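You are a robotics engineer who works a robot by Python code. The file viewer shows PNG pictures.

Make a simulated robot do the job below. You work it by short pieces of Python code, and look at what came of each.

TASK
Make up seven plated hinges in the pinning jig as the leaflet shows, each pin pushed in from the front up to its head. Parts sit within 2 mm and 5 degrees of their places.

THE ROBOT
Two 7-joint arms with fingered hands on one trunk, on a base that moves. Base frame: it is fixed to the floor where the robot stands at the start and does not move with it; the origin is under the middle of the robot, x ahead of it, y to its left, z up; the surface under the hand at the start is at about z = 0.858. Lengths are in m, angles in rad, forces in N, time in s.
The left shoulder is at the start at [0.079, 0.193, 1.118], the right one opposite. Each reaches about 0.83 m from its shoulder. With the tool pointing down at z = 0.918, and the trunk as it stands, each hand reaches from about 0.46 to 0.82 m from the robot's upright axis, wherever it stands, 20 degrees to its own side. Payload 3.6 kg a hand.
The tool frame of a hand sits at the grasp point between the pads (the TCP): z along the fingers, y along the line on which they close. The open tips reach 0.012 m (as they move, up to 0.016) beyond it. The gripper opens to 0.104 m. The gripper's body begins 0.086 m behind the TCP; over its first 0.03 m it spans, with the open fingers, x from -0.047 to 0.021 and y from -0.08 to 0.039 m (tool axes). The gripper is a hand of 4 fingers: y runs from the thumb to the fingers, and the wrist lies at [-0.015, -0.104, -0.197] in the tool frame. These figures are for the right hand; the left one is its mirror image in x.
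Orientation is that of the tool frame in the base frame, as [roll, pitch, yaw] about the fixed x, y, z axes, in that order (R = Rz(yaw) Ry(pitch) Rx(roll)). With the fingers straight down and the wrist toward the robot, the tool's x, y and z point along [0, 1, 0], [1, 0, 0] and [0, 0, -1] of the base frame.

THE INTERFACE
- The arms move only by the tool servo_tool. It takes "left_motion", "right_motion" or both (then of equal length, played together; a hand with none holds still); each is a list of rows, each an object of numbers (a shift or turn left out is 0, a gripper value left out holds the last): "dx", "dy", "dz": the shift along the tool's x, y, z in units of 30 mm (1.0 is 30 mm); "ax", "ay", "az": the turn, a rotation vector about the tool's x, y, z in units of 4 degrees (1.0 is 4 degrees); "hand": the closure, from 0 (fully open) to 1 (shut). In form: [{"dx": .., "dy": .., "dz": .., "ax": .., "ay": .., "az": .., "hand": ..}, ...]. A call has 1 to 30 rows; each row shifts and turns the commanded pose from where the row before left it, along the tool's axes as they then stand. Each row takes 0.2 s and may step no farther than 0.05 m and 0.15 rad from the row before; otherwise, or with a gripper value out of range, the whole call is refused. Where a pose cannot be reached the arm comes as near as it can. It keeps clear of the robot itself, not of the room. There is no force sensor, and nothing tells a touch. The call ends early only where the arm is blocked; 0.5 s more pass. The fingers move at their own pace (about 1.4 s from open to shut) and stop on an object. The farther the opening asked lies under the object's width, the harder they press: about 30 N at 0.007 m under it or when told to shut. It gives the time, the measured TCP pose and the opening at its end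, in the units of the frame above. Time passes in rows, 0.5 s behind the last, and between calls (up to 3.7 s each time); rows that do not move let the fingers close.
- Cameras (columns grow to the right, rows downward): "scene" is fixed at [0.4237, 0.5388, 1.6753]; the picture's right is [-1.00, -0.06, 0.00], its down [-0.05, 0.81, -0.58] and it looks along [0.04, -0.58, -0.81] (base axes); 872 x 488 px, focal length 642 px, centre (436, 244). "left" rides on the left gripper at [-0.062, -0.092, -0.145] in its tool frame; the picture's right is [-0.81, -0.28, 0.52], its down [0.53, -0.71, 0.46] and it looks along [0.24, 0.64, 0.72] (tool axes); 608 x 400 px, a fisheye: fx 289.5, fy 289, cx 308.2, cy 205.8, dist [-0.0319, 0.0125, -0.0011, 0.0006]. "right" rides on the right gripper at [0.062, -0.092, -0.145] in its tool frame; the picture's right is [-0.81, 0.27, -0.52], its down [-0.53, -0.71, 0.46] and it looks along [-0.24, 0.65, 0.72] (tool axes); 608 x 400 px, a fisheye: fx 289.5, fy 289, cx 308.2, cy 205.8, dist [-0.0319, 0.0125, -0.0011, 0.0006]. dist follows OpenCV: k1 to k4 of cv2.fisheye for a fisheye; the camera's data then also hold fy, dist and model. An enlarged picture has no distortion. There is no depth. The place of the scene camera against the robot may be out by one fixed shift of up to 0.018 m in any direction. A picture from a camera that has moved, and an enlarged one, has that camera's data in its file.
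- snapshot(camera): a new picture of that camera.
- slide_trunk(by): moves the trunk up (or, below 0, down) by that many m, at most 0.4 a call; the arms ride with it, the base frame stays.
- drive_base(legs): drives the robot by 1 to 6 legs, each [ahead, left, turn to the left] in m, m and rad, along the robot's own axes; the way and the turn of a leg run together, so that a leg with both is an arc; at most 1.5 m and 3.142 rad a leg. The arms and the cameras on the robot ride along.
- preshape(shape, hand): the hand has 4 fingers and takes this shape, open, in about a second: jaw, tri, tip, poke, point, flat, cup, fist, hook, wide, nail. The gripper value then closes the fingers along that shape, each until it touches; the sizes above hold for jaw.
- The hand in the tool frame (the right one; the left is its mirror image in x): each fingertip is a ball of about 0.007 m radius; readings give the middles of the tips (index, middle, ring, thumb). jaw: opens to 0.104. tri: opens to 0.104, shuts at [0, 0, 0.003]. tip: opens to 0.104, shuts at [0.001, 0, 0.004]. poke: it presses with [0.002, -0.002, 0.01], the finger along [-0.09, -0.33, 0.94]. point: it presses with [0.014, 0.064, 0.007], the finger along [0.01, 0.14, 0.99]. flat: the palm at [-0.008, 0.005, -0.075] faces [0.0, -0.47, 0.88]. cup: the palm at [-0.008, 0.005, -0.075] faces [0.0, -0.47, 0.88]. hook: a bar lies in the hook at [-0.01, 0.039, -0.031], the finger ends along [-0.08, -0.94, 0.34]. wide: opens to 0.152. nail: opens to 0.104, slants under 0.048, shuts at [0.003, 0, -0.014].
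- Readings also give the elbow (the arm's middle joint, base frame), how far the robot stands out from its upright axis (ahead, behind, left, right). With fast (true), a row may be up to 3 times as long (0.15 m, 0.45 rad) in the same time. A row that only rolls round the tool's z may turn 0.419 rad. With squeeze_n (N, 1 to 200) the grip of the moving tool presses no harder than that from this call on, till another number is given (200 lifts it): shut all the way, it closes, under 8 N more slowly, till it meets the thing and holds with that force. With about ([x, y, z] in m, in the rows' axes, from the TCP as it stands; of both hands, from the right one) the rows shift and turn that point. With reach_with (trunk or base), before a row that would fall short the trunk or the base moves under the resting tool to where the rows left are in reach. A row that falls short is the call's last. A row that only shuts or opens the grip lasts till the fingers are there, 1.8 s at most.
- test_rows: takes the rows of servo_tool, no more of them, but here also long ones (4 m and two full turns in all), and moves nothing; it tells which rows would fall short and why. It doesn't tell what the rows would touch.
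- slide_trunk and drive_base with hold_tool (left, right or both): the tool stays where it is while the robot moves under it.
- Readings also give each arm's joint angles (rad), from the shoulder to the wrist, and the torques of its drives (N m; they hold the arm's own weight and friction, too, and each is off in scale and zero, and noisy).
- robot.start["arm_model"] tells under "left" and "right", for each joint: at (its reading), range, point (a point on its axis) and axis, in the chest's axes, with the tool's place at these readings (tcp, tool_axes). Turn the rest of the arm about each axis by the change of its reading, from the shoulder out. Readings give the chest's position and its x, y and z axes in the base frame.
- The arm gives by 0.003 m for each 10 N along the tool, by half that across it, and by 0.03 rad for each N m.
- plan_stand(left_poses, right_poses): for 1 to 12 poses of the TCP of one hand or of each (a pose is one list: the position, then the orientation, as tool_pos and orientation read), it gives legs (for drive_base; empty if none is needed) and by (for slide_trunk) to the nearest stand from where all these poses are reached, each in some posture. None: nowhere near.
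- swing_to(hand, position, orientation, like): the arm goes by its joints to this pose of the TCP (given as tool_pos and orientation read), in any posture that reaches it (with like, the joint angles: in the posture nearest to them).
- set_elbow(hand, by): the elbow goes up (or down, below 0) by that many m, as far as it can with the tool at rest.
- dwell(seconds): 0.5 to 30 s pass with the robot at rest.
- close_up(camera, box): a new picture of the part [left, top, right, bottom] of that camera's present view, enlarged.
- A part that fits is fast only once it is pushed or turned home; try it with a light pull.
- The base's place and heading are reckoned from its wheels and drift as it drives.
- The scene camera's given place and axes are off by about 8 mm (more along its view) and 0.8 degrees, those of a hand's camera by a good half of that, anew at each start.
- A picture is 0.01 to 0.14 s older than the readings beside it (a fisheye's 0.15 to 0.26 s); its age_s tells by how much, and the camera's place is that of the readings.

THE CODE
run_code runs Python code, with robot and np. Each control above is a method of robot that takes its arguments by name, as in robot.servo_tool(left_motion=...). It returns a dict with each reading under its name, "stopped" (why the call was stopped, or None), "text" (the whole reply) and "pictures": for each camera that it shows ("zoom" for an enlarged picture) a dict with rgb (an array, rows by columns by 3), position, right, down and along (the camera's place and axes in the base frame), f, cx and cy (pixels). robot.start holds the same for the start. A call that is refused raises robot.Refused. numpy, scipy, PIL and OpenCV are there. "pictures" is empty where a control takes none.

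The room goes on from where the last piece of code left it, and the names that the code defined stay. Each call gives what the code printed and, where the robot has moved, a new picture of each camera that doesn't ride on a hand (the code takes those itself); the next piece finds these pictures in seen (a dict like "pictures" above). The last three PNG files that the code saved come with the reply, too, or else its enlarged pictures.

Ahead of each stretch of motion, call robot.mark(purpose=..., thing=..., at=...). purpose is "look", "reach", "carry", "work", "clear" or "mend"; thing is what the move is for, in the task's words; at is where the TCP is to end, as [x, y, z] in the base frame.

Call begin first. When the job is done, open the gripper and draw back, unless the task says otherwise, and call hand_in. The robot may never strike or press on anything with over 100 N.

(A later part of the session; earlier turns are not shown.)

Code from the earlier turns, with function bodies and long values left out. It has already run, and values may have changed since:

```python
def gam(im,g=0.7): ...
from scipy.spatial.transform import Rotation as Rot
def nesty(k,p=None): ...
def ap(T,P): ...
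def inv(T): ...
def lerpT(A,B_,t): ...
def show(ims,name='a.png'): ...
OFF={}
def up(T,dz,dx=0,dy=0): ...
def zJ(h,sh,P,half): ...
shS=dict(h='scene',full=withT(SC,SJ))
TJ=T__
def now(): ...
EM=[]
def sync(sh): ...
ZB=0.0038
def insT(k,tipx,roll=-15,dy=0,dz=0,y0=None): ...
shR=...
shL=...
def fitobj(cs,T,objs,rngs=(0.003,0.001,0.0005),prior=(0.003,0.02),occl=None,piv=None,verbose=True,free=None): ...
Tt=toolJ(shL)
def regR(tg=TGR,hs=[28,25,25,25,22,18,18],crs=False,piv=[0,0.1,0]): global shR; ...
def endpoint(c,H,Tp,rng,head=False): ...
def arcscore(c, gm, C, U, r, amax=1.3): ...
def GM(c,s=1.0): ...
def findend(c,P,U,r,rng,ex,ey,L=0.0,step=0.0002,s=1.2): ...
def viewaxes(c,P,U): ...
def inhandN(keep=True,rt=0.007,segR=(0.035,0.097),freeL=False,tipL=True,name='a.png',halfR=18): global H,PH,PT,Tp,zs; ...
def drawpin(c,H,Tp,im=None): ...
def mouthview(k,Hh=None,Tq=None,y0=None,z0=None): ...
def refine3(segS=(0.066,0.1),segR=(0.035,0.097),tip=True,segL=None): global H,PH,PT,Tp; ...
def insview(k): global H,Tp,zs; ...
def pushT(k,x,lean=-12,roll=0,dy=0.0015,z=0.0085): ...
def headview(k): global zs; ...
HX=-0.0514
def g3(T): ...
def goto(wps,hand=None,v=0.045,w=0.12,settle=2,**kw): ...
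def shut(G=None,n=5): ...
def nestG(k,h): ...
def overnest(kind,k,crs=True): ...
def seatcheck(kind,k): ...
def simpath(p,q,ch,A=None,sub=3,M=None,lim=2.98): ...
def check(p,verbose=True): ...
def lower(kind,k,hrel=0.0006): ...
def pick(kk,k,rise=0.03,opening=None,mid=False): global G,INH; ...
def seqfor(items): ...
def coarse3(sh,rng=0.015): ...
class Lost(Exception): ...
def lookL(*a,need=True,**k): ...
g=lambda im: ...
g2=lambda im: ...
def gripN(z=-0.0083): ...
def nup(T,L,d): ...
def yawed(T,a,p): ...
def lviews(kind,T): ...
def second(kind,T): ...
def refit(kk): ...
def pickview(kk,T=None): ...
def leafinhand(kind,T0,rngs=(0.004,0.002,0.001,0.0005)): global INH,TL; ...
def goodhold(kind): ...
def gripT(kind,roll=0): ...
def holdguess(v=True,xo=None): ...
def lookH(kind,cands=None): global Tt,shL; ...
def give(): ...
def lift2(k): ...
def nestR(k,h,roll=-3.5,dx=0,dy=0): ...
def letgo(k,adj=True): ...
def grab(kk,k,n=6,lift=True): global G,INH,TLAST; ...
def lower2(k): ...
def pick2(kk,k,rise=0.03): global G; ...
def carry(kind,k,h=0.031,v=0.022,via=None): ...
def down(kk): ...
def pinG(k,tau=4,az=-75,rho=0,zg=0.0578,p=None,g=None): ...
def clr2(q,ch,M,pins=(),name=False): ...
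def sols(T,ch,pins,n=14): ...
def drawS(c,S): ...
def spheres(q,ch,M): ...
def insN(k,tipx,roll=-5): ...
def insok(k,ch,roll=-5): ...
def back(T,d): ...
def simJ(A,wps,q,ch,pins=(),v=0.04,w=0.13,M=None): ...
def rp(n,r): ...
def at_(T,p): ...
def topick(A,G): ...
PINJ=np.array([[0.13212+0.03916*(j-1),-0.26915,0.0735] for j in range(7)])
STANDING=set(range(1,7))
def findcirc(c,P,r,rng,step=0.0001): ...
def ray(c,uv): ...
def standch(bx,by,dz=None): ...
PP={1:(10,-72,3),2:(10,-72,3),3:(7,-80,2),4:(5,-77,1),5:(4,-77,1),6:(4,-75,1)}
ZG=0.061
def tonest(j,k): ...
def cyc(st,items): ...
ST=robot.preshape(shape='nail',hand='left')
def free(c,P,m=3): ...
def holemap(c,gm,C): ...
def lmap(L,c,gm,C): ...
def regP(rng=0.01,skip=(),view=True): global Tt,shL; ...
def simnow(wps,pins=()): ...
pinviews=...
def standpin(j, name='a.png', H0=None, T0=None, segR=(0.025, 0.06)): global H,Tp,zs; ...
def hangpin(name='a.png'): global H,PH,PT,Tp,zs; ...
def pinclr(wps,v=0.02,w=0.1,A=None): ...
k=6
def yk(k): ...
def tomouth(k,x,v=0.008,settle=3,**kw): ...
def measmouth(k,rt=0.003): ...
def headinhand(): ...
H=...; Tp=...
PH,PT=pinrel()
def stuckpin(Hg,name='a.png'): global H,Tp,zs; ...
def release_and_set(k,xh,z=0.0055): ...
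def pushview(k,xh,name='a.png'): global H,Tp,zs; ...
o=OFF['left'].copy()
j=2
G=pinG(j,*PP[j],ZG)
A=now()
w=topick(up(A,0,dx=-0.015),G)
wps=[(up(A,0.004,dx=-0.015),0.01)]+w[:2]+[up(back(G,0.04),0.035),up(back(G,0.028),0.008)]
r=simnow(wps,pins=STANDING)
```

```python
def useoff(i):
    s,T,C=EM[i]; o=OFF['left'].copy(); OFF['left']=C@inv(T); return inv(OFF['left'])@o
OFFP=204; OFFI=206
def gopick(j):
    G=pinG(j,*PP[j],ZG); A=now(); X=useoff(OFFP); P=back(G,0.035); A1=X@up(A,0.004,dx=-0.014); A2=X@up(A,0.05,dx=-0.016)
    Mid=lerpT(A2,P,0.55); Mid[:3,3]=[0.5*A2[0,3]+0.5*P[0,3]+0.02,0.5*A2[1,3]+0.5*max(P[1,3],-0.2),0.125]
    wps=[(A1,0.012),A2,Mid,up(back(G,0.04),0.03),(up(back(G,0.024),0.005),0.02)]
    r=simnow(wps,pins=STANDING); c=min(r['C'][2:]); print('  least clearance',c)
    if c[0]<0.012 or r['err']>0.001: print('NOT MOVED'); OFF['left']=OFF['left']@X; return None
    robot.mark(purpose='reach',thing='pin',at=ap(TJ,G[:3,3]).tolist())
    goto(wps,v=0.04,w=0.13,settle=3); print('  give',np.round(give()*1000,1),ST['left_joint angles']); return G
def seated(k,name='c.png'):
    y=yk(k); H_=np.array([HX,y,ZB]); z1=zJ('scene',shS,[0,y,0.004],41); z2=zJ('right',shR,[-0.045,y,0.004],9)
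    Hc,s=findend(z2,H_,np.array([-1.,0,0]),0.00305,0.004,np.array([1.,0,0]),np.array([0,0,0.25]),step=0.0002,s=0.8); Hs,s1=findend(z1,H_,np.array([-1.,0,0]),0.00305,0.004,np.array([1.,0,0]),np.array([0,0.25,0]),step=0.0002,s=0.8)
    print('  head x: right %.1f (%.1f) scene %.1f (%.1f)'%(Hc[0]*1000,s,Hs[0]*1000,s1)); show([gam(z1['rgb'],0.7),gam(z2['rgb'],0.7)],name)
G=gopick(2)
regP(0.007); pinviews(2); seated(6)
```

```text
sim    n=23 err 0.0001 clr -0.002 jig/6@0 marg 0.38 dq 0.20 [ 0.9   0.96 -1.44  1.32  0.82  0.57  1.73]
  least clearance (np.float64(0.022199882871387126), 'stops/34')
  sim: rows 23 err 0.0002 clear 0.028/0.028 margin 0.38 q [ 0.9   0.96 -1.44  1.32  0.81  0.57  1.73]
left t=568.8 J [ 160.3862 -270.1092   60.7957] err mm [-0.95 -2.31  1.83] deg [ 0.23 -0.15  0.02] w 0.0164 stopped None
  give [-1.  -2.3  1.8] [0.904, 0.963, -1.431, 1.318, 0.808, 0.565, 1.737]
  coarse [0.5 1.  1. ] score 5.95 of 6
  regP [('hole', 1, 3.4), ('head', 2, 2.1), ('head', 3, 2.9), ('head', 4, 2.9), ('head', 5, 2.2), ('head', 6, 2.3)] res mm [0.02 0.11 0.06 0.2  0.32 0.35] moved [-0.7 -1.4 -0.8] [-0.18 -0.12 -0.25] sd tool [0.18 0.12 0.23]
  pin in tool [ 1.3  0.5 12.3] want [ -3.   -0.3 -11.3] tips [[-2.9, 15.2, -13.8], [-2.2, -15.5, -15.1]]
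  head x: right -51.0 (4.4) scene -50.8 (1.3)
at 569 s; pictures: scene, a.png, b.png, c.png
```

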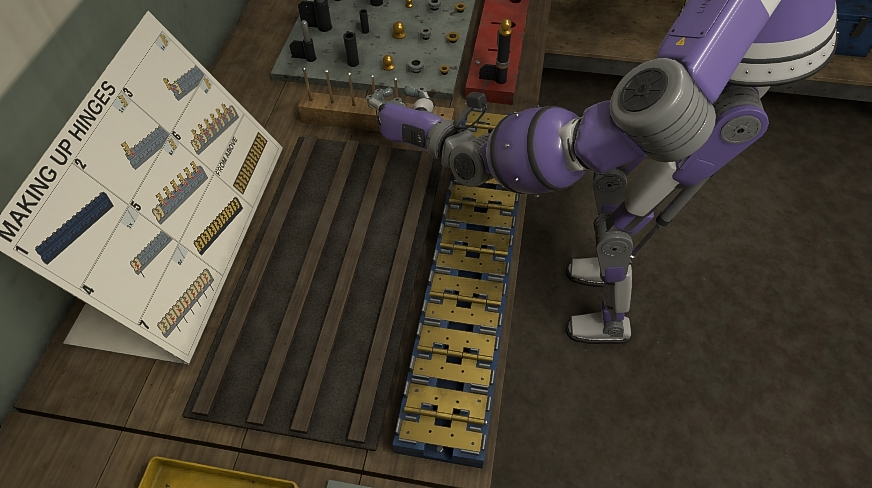

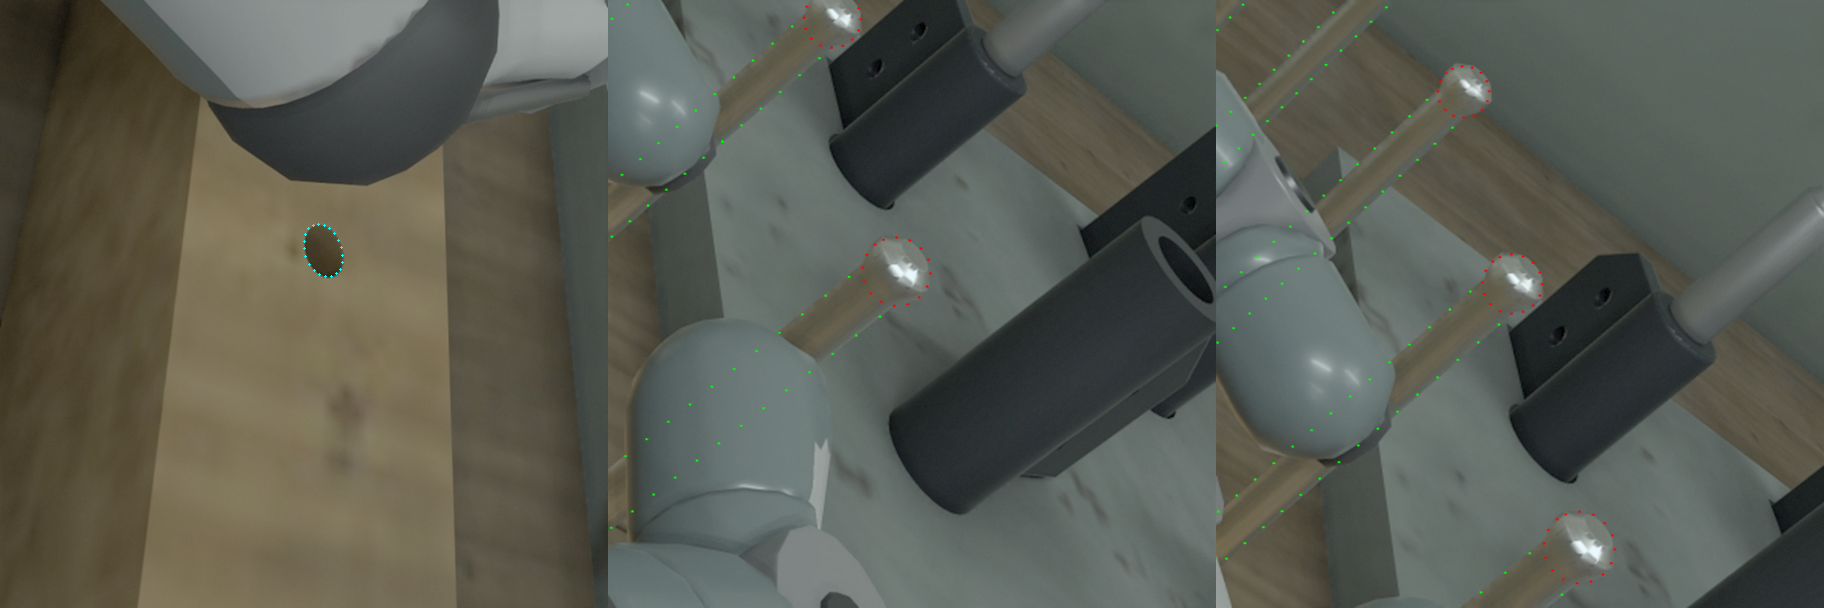

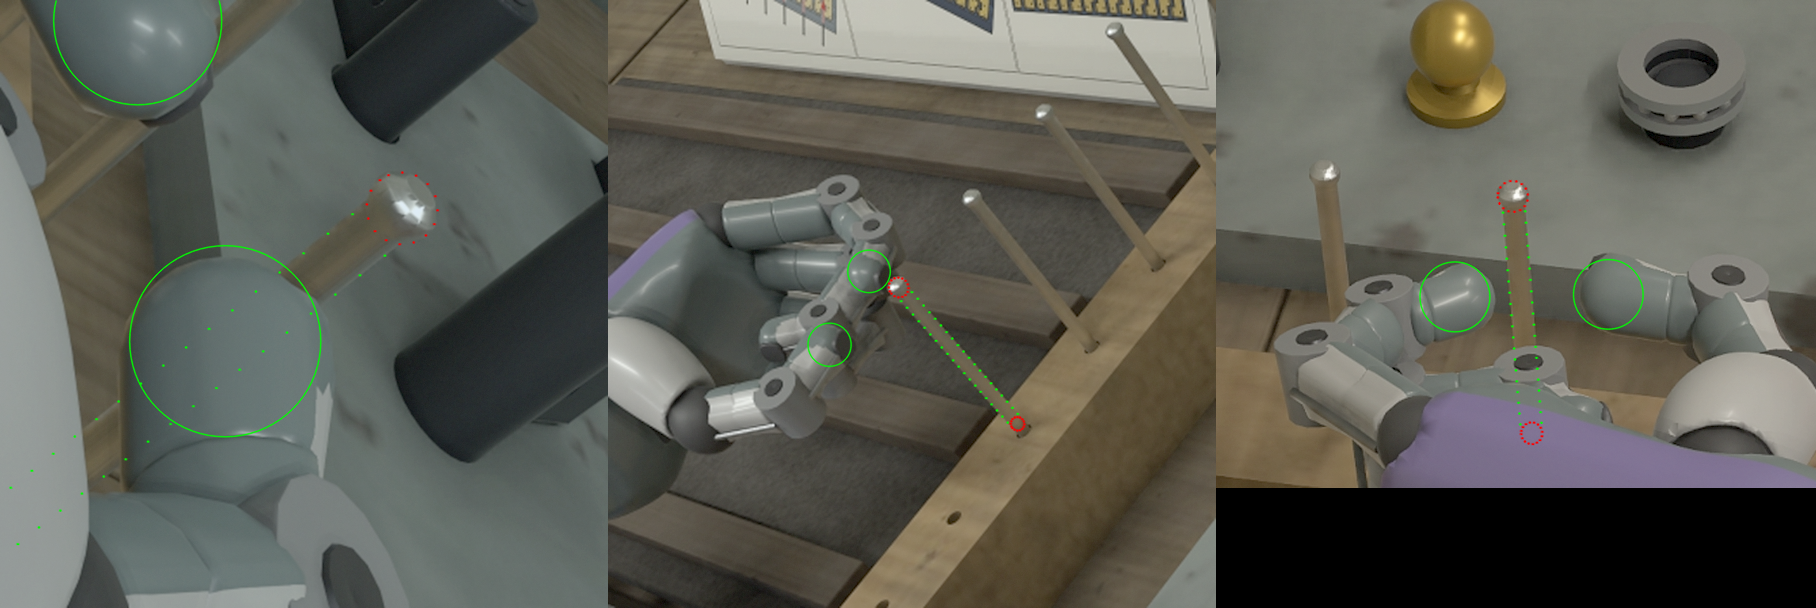

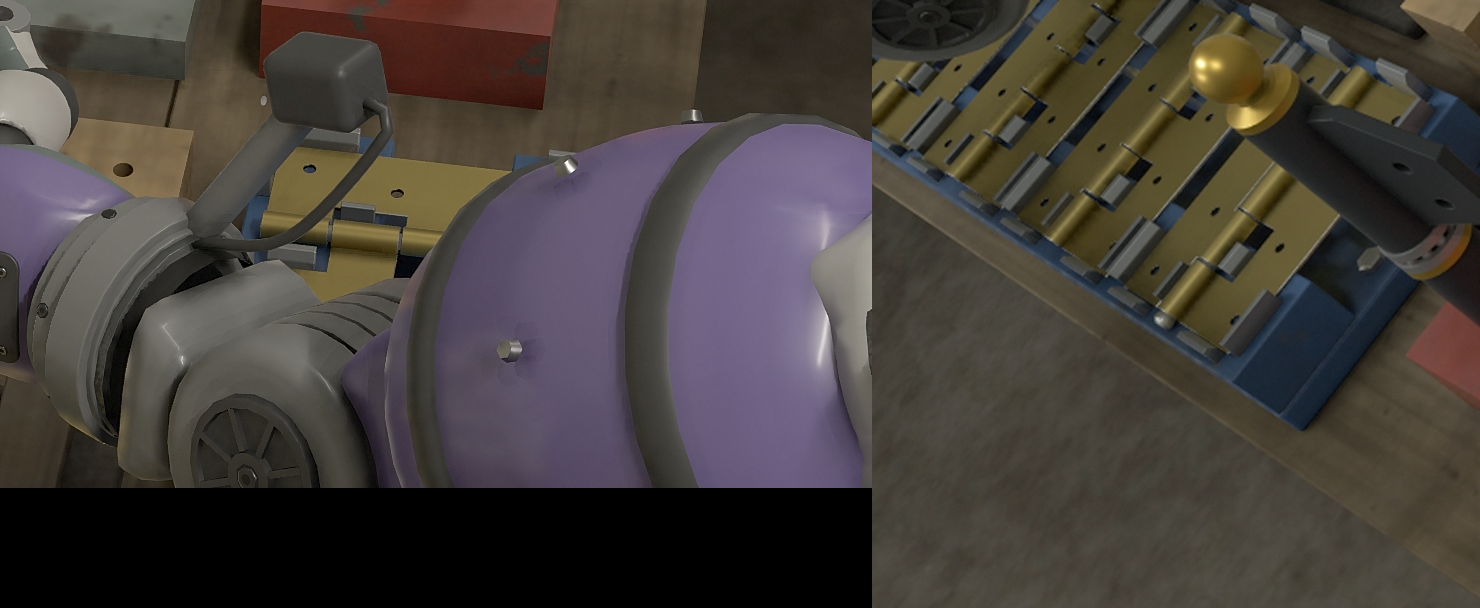

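```python
sync(shL)
r=simnow([G],pins=(3,4))
goto([(up(back(G,0.012),0.0005),0.01),(G,0.007)]); print(give()*1000)
regP(0.003,view=False); pinviews(2)
```

```text
sim    n=2 err 0.0000 clr 0.007 pin3/6@1 marg 1.14 dq 0.03 [ 0.9   0.9  -1.42  1.29  0.82  0.55  1.71]
  sim: rows 5 err 0.0000 clear 0.021/0.021 margin 1.13 q [ 0.9   0.9  -1.42  1.29  0.82  0.55  1.71]
left t=570.3 J [ 168.0395 -290.4266   52.1447] err mm [-0.99 -1.59  1.72] deg [-0.09 -0.14  0.26] w 0.0164 stopped None
[-0.995  -1.5901  1.7187]
  coarse [ 0.  -2.  -1.5] score 5.84 of 6
  regP [('hole', 1, 3.3), ('head', 2, 3.6), ('head', 3, 2.9), ('head', 4, 2.5), ('head', 5, 2.2), ('head', 6, 2.2)] res mm [0.01 0.12 0.11 0.28 0.4  0.08] moved [-0.   1.7  1.6] [ 0.05  0.04 -0.16] sd tool [0.14 0.12 0.19]
  pin in tool [-1.8 -0.9 -9.5] want [ -3.   -0.3 -11.3] tips [[-2.9, 15.2, -13.8], [-2.2, -15.5, -15.1]]
at 570 s; pictures: scene, b.png
```

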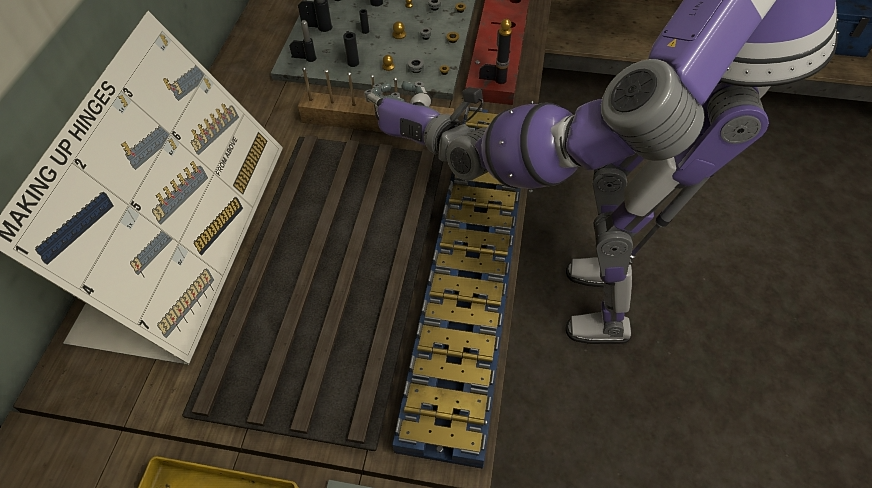

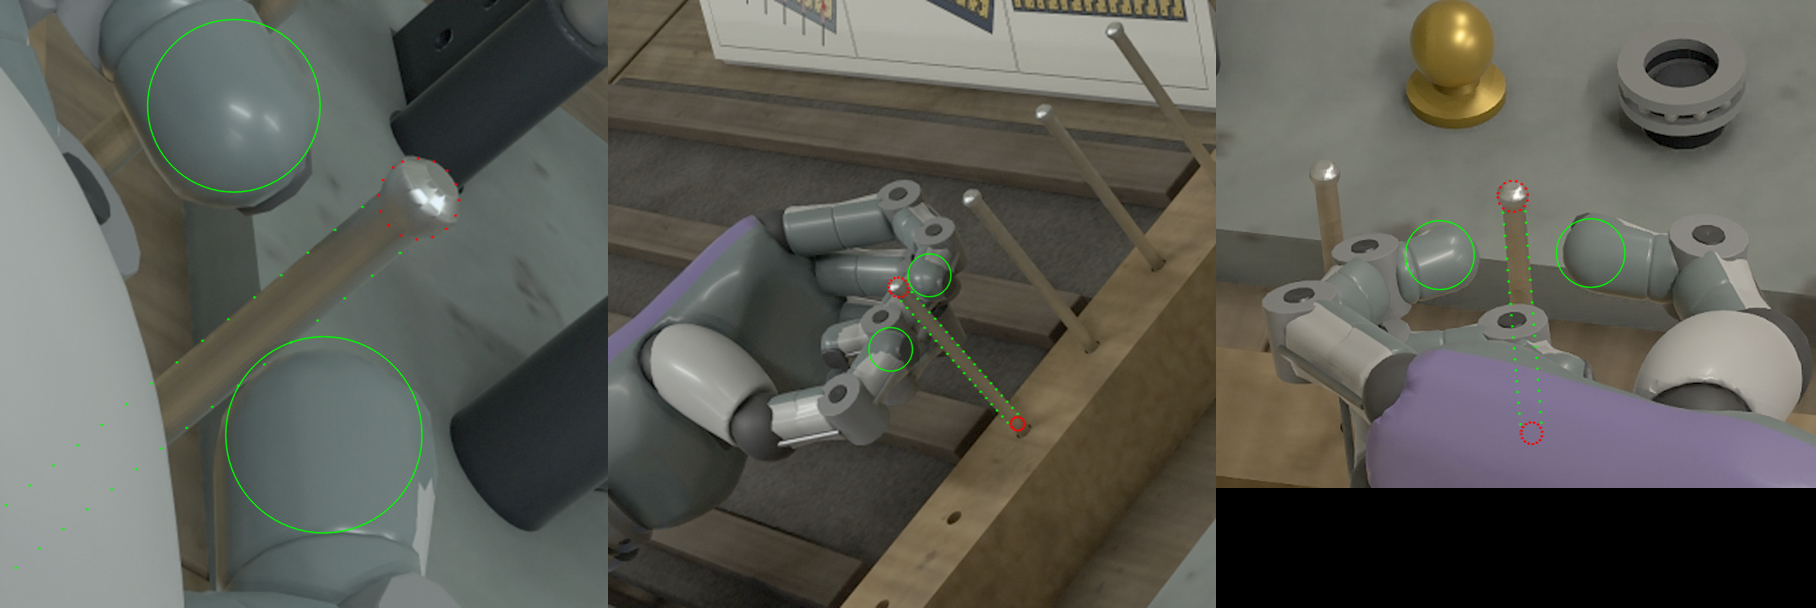

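```python
sync(shL)
def pinz(j): return ap(inv(Tt),np.r_[PINJ[j][:2],ZG])
goto([back(G,-0.0004)],v=0.003); print(give()*1000)
regP(0.003,view=False); pz=pinz(2); print(pz*1000)
if -0.0133<pz[2]<-0.0102 and abs(pz[1]+0.0005)<0.0018:
    sync(shL); shut(None,5); print(give()*1000, ST['left_grip_width']); regP(0.003,skip=(2,),view=False); standpin(2)
else: pinviews(2)
```

```text
sim: rows 2 err 0.0000 clear 0.021/0.021 margin 1.15 q [ 0.89  0.9  -1.41  1.28  0.82  0.55  1.71]
left t=571.2 J [ 169.1003 -290.9001   50.2419] err mm [ 0.16 -0.15  1.46] deg [ 0.03 -0.11 -0.15] w 0.0164 stopped None
[ 0.1627 -0.1455  1.4621]
  coarse [-0.5  0.5  1.5] score 5.95 of 6
  regP [('hole', 1, 3.3), ('head', 2, 3.9), ('head', 3, 3.0), ('head', 4, 2.4), ('head', 5, 2.3), ('head', 6, 2.2)] res mm [0.02 0.09 0.06 0.11 0.07 0.05] moved [ 0.2 -0.1 -1.2] [-0.33 -0.11 -0.02] sd tool [0.12 0.12 0.19]
[ -4.1381  -0.3634 -12.0715]
left t=573.1 J [ 169.4104 -290.9641   50.4413] err mm [ 0.46 -0.25  1.66] deg [-0.03 -0.18 -0.04] w 0.0 stopped None
[ 0.4627 -0.2455  1.6621] 0.0
  coarse [-0.5  0.5  0. ] score 4.99 of 5
  regP [('hole', 1, 3.3), ('head', 3, 3.0), ('head', 4, 2.4), ('head', 5, 2.1), ('head', 6, 2.2)] res mm [0.02 0.02 0.08 0.18 0.48] moved [0.3 0.1 0.1] [ 0.3  -0.04  0.34] sd tool [0.15 0.12 0.21]
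  head score 1.83 [-2.4 -2.9 -0.6]
  head score 2.28 [-3.9  0.7 -2. ]
  gap [np.float64(1.62), np.float64(1.62)]
  head [ 167.1 -269.5   72.8] moved [-4.2 -0.3 -0.7] tilt deg [2.9 0.2]
  t=573.1 pin in tool: head [-15.68  -4.31 -15.11] tip [84.34 -4.35  3.85] @idx [ -4.31 -13.74] @mid [ -4.32 -10.47] tips [[-4.1, 5.3, -13.1], [8.1, -2.3, -52.6], [-2.7, -10.0, -14.9]]
at 573 s; pictures: scene, a.png
```

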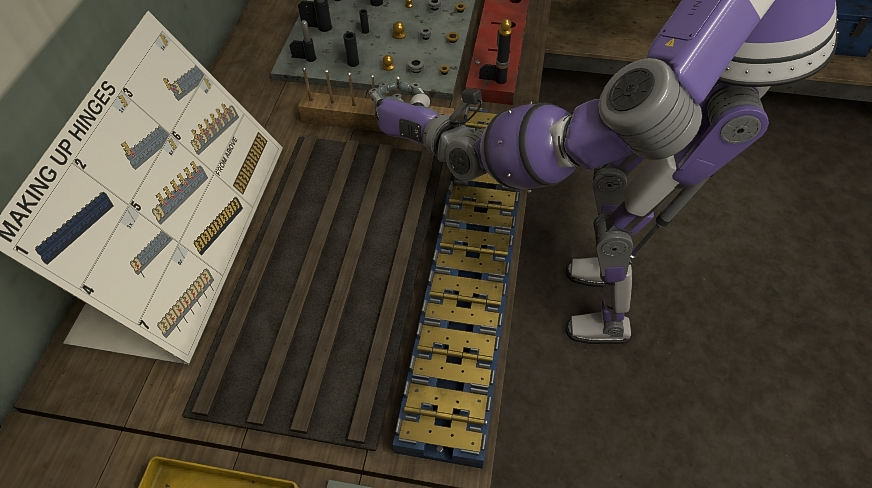

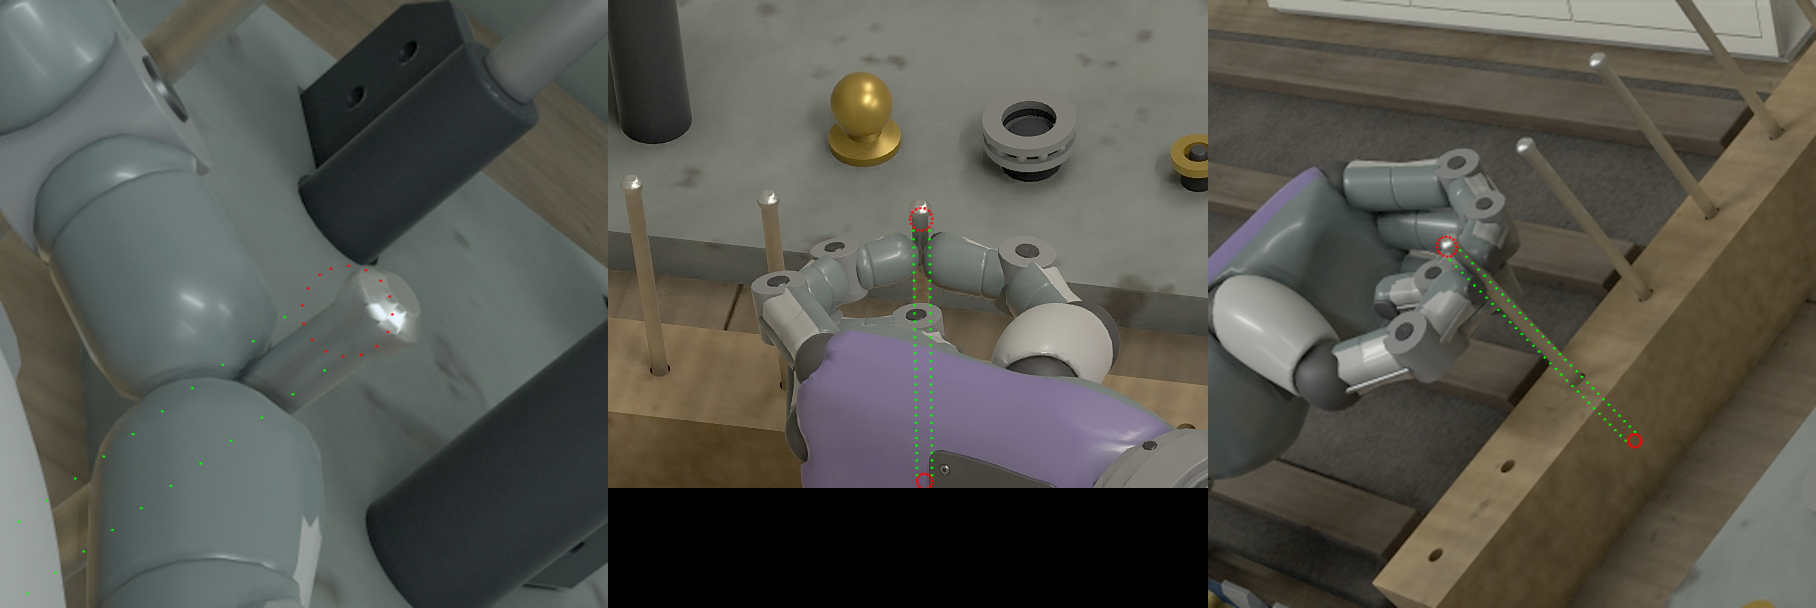

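```python
GP=np.array([-0.003,-0.0036,-0.0112]); PHg=np.array([-0.0157,-0.0043,-0.0085]); PTg=np.array([0.0853,-0.0040,-0.0218])
def pull(j,k):
    global PH,PT,OFFP
    sync(shL); OFFP=len(EM)-1
    tau,az,rho=PP[j]; L=pinG(j,1,az,0,ZG+0.028,g=GP); L2=up(L,0.022); wps=[(L,0.007),(L2,0.009)]
    r=simnow(wps,pins=[i for i in STANDING if i!=j])
    robot.mark(purpose='carry',thing='pin',at=ap(TJ,insN(k,-0.057)[:3,3]).tolist())
    goto(wps,v=0.008,w=0.05); print('  give',np.round(give()*1000,1),ST['left_grip_width'])
    STANDING.discard(j); regP(0.005,view=False); PH,PT=PHg.copy(),PTg.copy(); hangpin()
k=5; pull(2,k)
```

```text
sim    n=9 err 0.0000 clr 0.006 pin3/6@0 marg 1.14 dq 0.03 [ 0.91  0.95 -1.39  1.38  0.87  0.58  1.8 ]
  sim: rows 9 err 0.0000 clear 0.020/0.020 margin 1.14 q [ 0.91  0.95 -1.39  1.38  0.87  0.58  1.8 ]
left t=575.4 J [ 171.4514 -291.3328  103.6371] err mm [-0.83 -1.14  2.02] deg [ 0.17 -0.07  0.  ] w 0.0 stopped None
  give [-0.8 -1.1  2. ] 0.0
  coarse [-0.  -0.5  0.5] score 2.00 of 2
  regP [('hole', 1, 3.5), ('hole', 2, 2.6)] res mm [0.02 0.02] moved [-0.   0.1 -1.2] [-0.   -0.08 -0.11] sd tool [0.64 0.41 0.73]
  head score 2.11 [ 0.2 -0.2  1. ]
  head score 2.33 [ 0.6 -0.7  1.1]
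  gap [np.float64(0.14), np.float64(0.14)]
  dir [ -3.  -10.5] 1.950039559185413 1.5547512832062385 1.1648006200468008
  pin fit n=18 ends=3 med=0.032 len=101.80 dH [ 0.27 -1.64 -1.19] dT [ 0.05  0.18 -0.83]
  t=575.4 pin in tool: head [-15.4   -4.13  -5.83] tip [ 84.23  -9.01 -26.16] @idx [-4.47 -7.24] @mid [ -5.32 -10.77] tips [[-4.1, 5.3, -13.1], [7.2, -2.4, -57.0], [-2.7, -10.0, -14.9]]
at 575 s; pictures: scene, a.png
```

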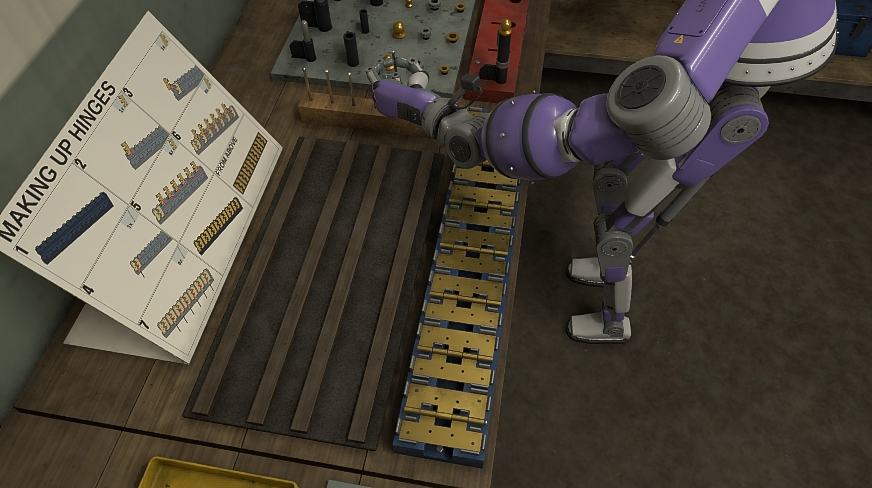

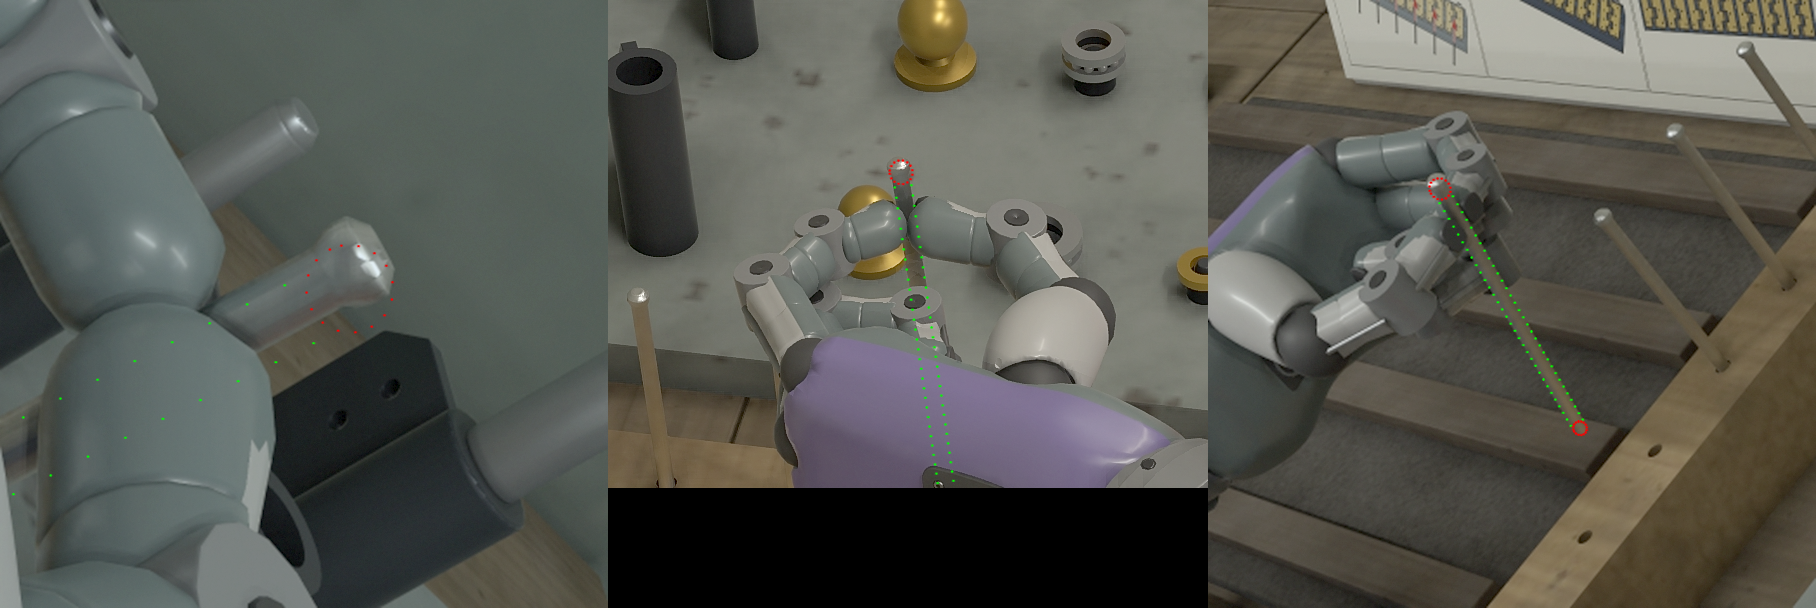

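```python
PH=np.array([-0.0163,-0.004,-0.008]); PT=np.array([0.0843,-0.008,-0.023])
def carrypin(j,k,x=-0.062,dz=0.005):
    X=useoff(OFFI); _,w_=tonest(j,k); I=insT(k,x,roll=-5,y0=yk(k)); wps=[w_[2],up(I,0.04),(up(I,dz),0.014)]
    r=simnow(wps,pins=STANDING); pinclr(wps)
    if r['clr'][0]<0.012 or r['err']>0.001: print('NOT MOVED'); OFF['left']=OFF['left']@X; return False
    ok=goto(wps,v=0.02,w=0.1,settle=3); print('  give',np.round(give()*1000,1),ST['left_grip_width'],ST['left_joint angles']); return ok
def pinglance(name='b.png'):
    global H,Tp
    H,Tp=ap(Tt,PH),ap(Tt,PT); z3=[zJ('left',shL,(H+Tp)/2,110),zJ('scene',shS,(H+Tp)/2,60),zJ('right',shR,(H+Tp)/2,30)]
    show([drawpin(z,H,Tp) if z['rgb'].shape[1]<700 else drawpin(z,H,Tp)[:,136:736] for z in z3],name); print('  guess',np.round(H*1000,1),np.round(Tp*1000,1))
if carrypin(2,k):
    lookL(True,piv=[-0.03,nesty(k),0],rng=0.02); pinglance(); inhandN(freeL=True); refine3(); mouthview(k)
```

```text
sim    n=22 err 0.0001 clr 0.034 pin3/6@0 marg 0.56 dq 0.12 [ 1.17  1.48 -1.77  1.89 -0.95  0.9   1.42]
  pin clearance 0.0176 block @0 of 27
  sim: rows 27 err 0.0002 clear 0.051/0.051 margin 0.56 q [ 1.16  1.48 -1.76  1.89 -0.95  0.9   1.42]
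left t=581.5 J [-159.6719 -184.2739   -3.9748] err mm [0.32 0.44 1.26] deg [0.15 0.   0.08] w 0.0 stopped None
  give [0.3 0.4 1.3] 0.0 [1.079, 1.48, -1.672, 1.885, -0.956, 0.906, 1.424]
  coarse [-18.  16. -23.]
  fit n=56 holes=0 med=0.047mm d [0.46 1.01 1.39] [-0.03  0.95 -0.1 ] sd [0.82 0.78 1.04]
Traceback (most recent call last):
  File "code311", line 12, in <module>
    lookL(True,piv=[-0.03,nesty(k),0],rng=0.02); pinglance(); inhandN(freeL=True); refine3(); mouthview(k)
    ~~~~~^^^^^^^^^^^^^^^^^^^^^^^^^^^^^^^^^^^^^^
  File "code207", line 27, in lookL
    OFF['left']=o; raise Lost('left registration lost %s'%FIT)
                   ^^^^^^^^^^^^^^^^^^^^^^^^^^^^^^^^^^^^^^^^^^^
Lost: left registration lost {'n': 56, 'holes': 0, 'sd': array([0.8186, 0.7752, 1.0351]), 'med': np.float64(0.046503637907126895), 'nP': 2, 'sdP': array([0.0006, 0.0004, 0.0007]), 'resP': np.float64(0.018593627844272608)}
at 582 s; pictures: scene, 3541_zoom.png, 3542_zoom.png
```

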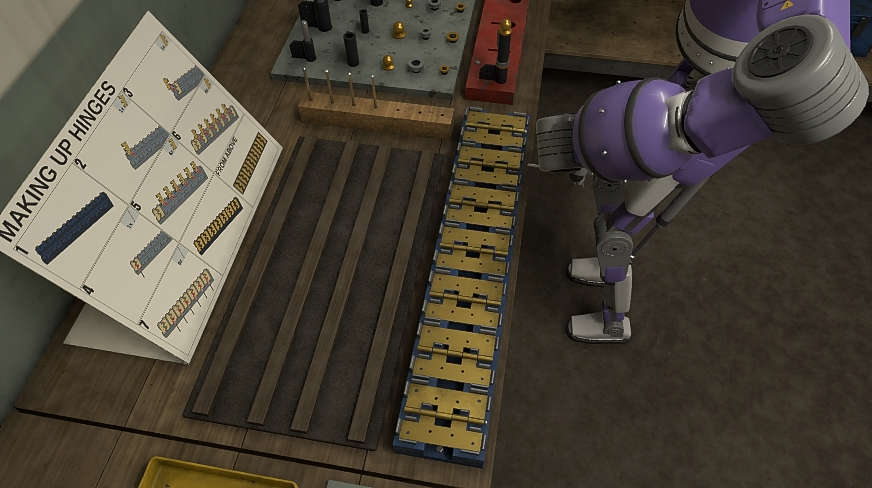

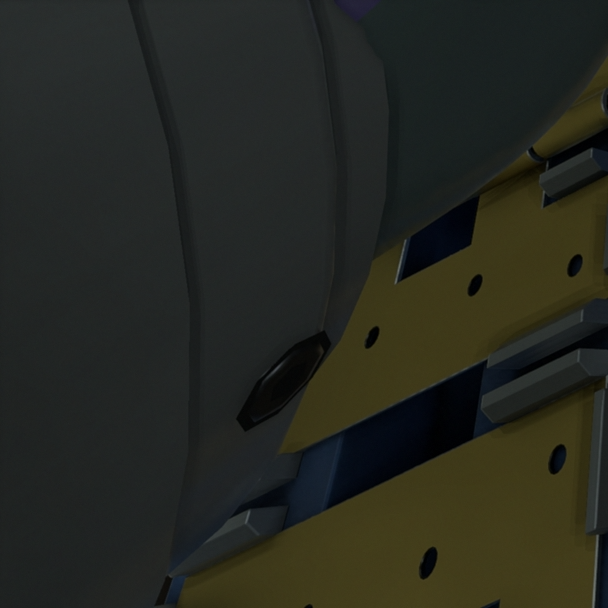

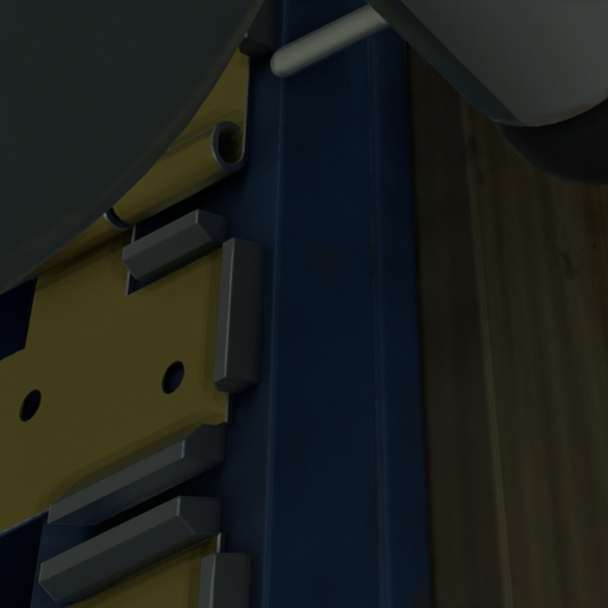

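```python
def lookH(k):
    for a in (dict(crs=True,rng=0.006),dict(crs=False),dict(crs=True,rng=0.012)):
        try: lookL(piv=[-0.03,nesty(k),0],**a); return True
        except Lost as e: print('  retry')
    raise Lost('no')
lookH(k); pinglance(); inhandN(freeL=True); refine3(); mouthview(k);
```

```text
coarse [ 4.  0. -8.]
  fit n=455 holes=5 med=0.054mm d [-3.59  2.04  7.14] [-0.21 -0.06  0.09] sd [0.3  0.11 0.24]
  guess [-164.2 -172.3    9.8] [ -62.4 -172.5    9.7]
  ends 1.61 3.85 shaft 1.82 len 101.75
  pin fit n=18 ends=2 med=0.037 len=101.80 dH [ 0.1  -0.06 -0.34] dT [ 0.15 -0.04  0.02]
  t=581.5 pin in tool: head [-16.39  -4.65  -8.4 ] tip [ 84.47  -4.54 -22.16] @idx [-4.64 -9.48] @mid [ -4.62 -11.84] tips [[-4.1, 5.3, -13.1], [7.2, -2.4, -57.0], [-2.1, -9.8, -14.7]]
  pin J head [-164.19 -171.63   10.15] tip [ -62.5  -175.99    9.14]
  pin fit n=22 ends=3 med=0.036 len=101.86 dH [0.   0.02 0.02] dT [ 0.07  0.06 -0.06]
  t=581.5 pin in tool: head [-16.39  -4.67  -8.42] tip [ 84.55  -4.61 -22.11] @idx [-4.67 -9.49] @mid [ -4.65 -11.84] tips [[-4.1, 5.3, -13.1], [7.2, -2.4, -57.0], [-2.1, -9.8, -14.7]]
  pin J head [-164.19 -171.6    10.17] tip [ -62.43 -175.93    9.07]
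at 582 s; pictures: b.png, a.png, c.png
```

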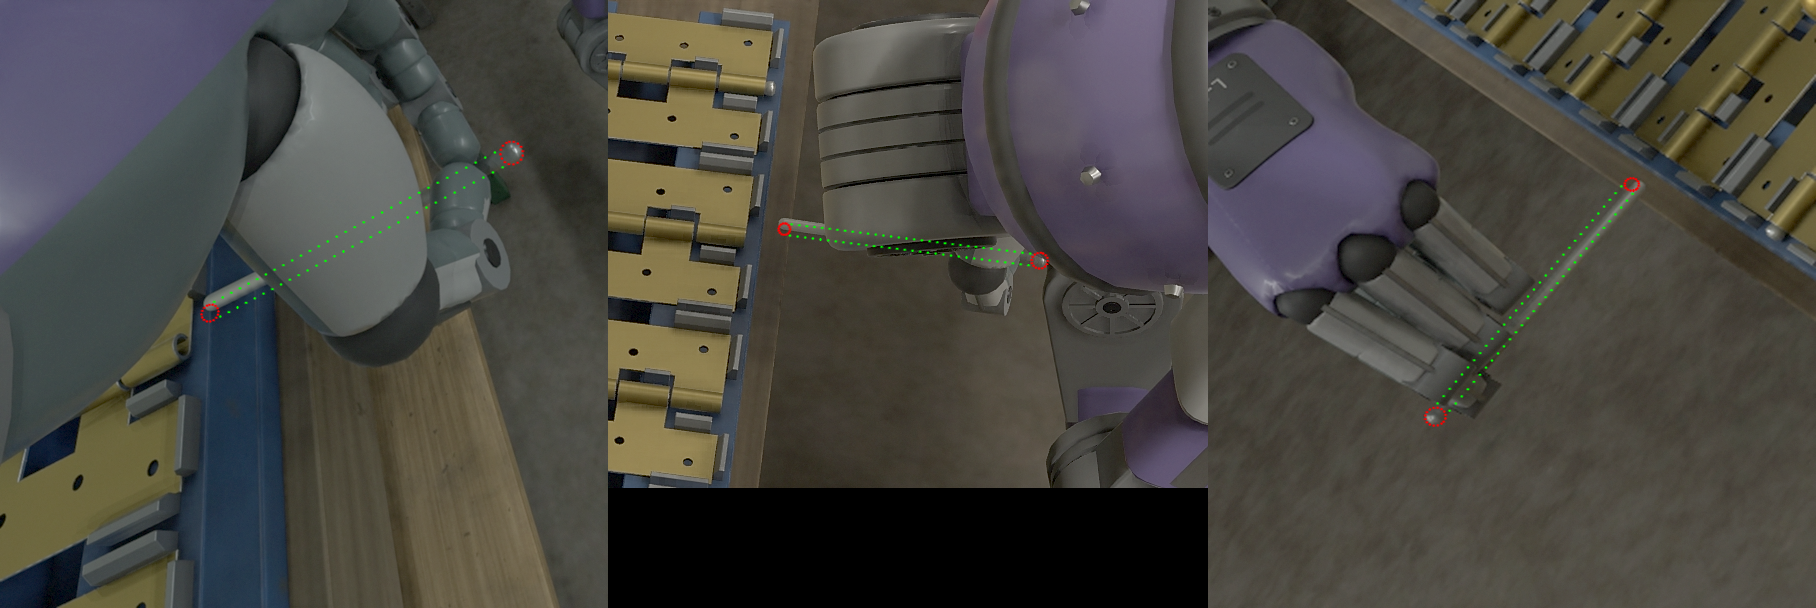

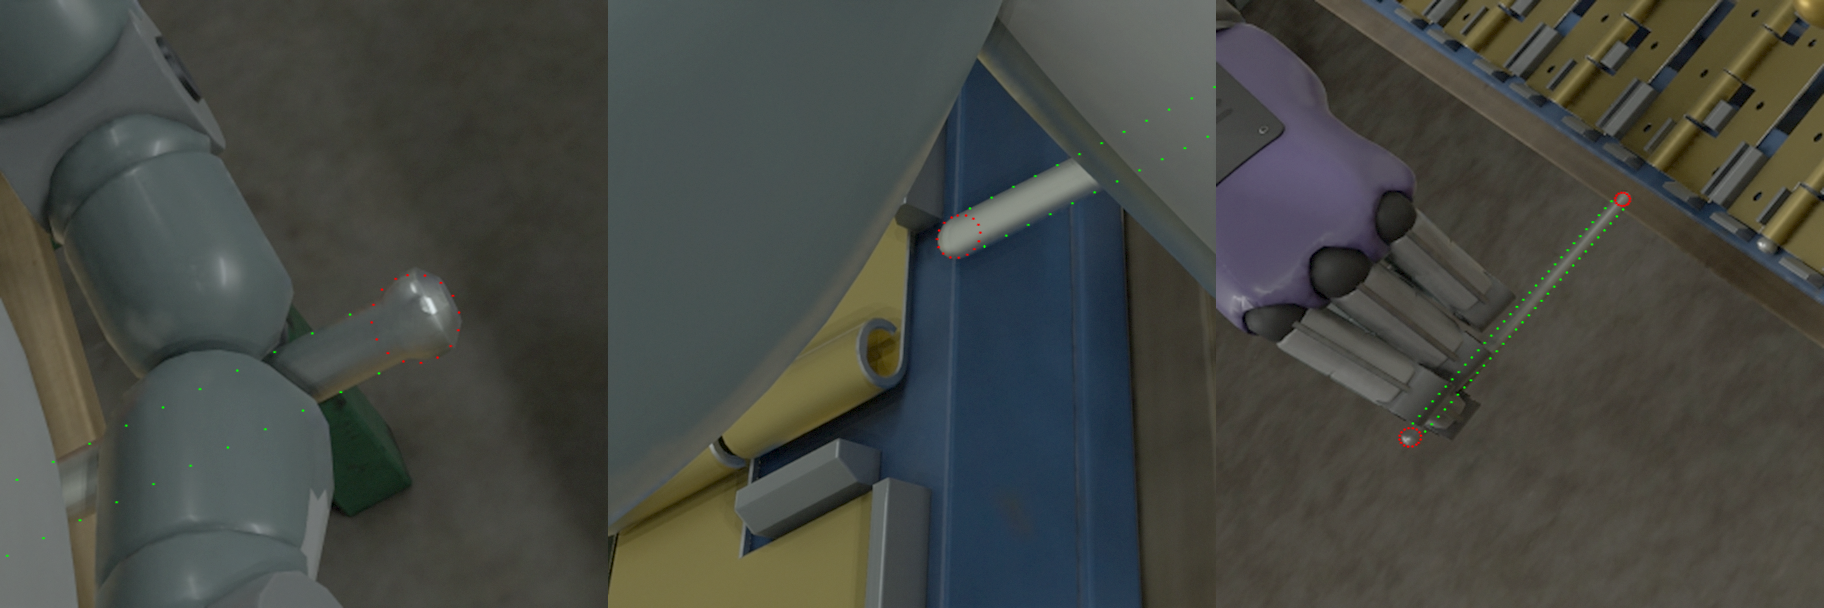

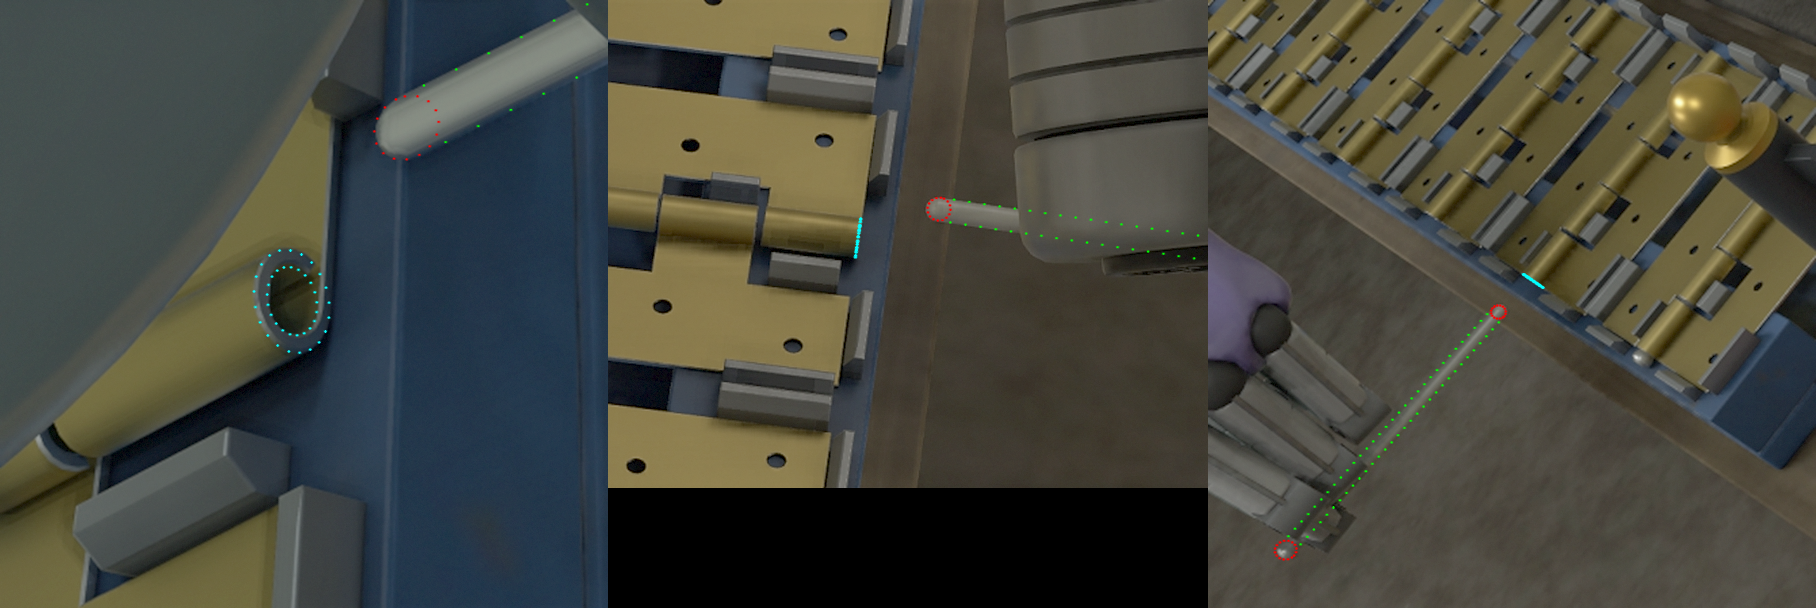

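```python
PHm=np.array([-0.0162,-0.0046,-0.0085]); PTm=np.array([0.0848,-0.0048,-0.022])
tomouth(k,-0.053,dz=0.0002); measmouth(k)
```

```text
sim: rows 3 err 0.0000 clear 0.133/0.133 margin 0.64 q [ 1.07  1.47 -1.67  1.85 -0.93  0.88  1.42]
left t=582.8 J [-152.4105 -183.5946   -9.9866] err mm [-2.18 -0.39  1.31] deg [0.29 0.03 0.03] w 0.0 stopped None
  give [-2.2 -0.4  1.3] 0.0
  fit n=461 holes=7 med=0.060mm d [ 1.68  0.31 -0.07] [-0.09 -0.16  0.09] sd [0.33 0.12 0.3 ]
  ends 1.58 3.69 shaft 2.01 len 100.84
  pin fit n=18 ends=2 med=0.055 len=100.69 dH [ 0.14 -0.51 -0.64] dT [-0.01  0.05  0.29]
  t=582.8 pin in tool: head [-14.76  -4.21  -7.95] tip [ 84.98  -4.2  -21.73] @idx [-4.21 -8.82] @mid [ -4.21 -11.21] tips [[-4.1, 5.3, -13.1], [7.2, -2.4, -57.0], [-2.1, -9.8, -14.7]]
  pin J head [-154.98 -171.11    3.74] tip [ -54.29 -171.19    3.7 ]
  pin fit n=24 ends=3 med=0.045 len=100.64 dH [ 0.02 -0.03 -0.04] dT [-0.03  0.18 -0.09]
  t=582.8 pin in tool: head [-14.74  -4.19  -7.92] tip [ 84.96  -4.39 -21.65] @idx [-4.2  -8.78] @mid [ -4.24 -11.16] tips [[-4.1, 5.3, -13.1], [7.2, -2.4, -57.0], [-2.1, -9.8, -14.7]]
  pin J head [-154.96 -171.14    3.71] tip [ -54.32 -171.01    3.61]
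  tip off (y,z) mm [-0.56 -0.19] head off [-0.69 -0.09]
at 583 s; pictures: scene, a.png, c.png
```

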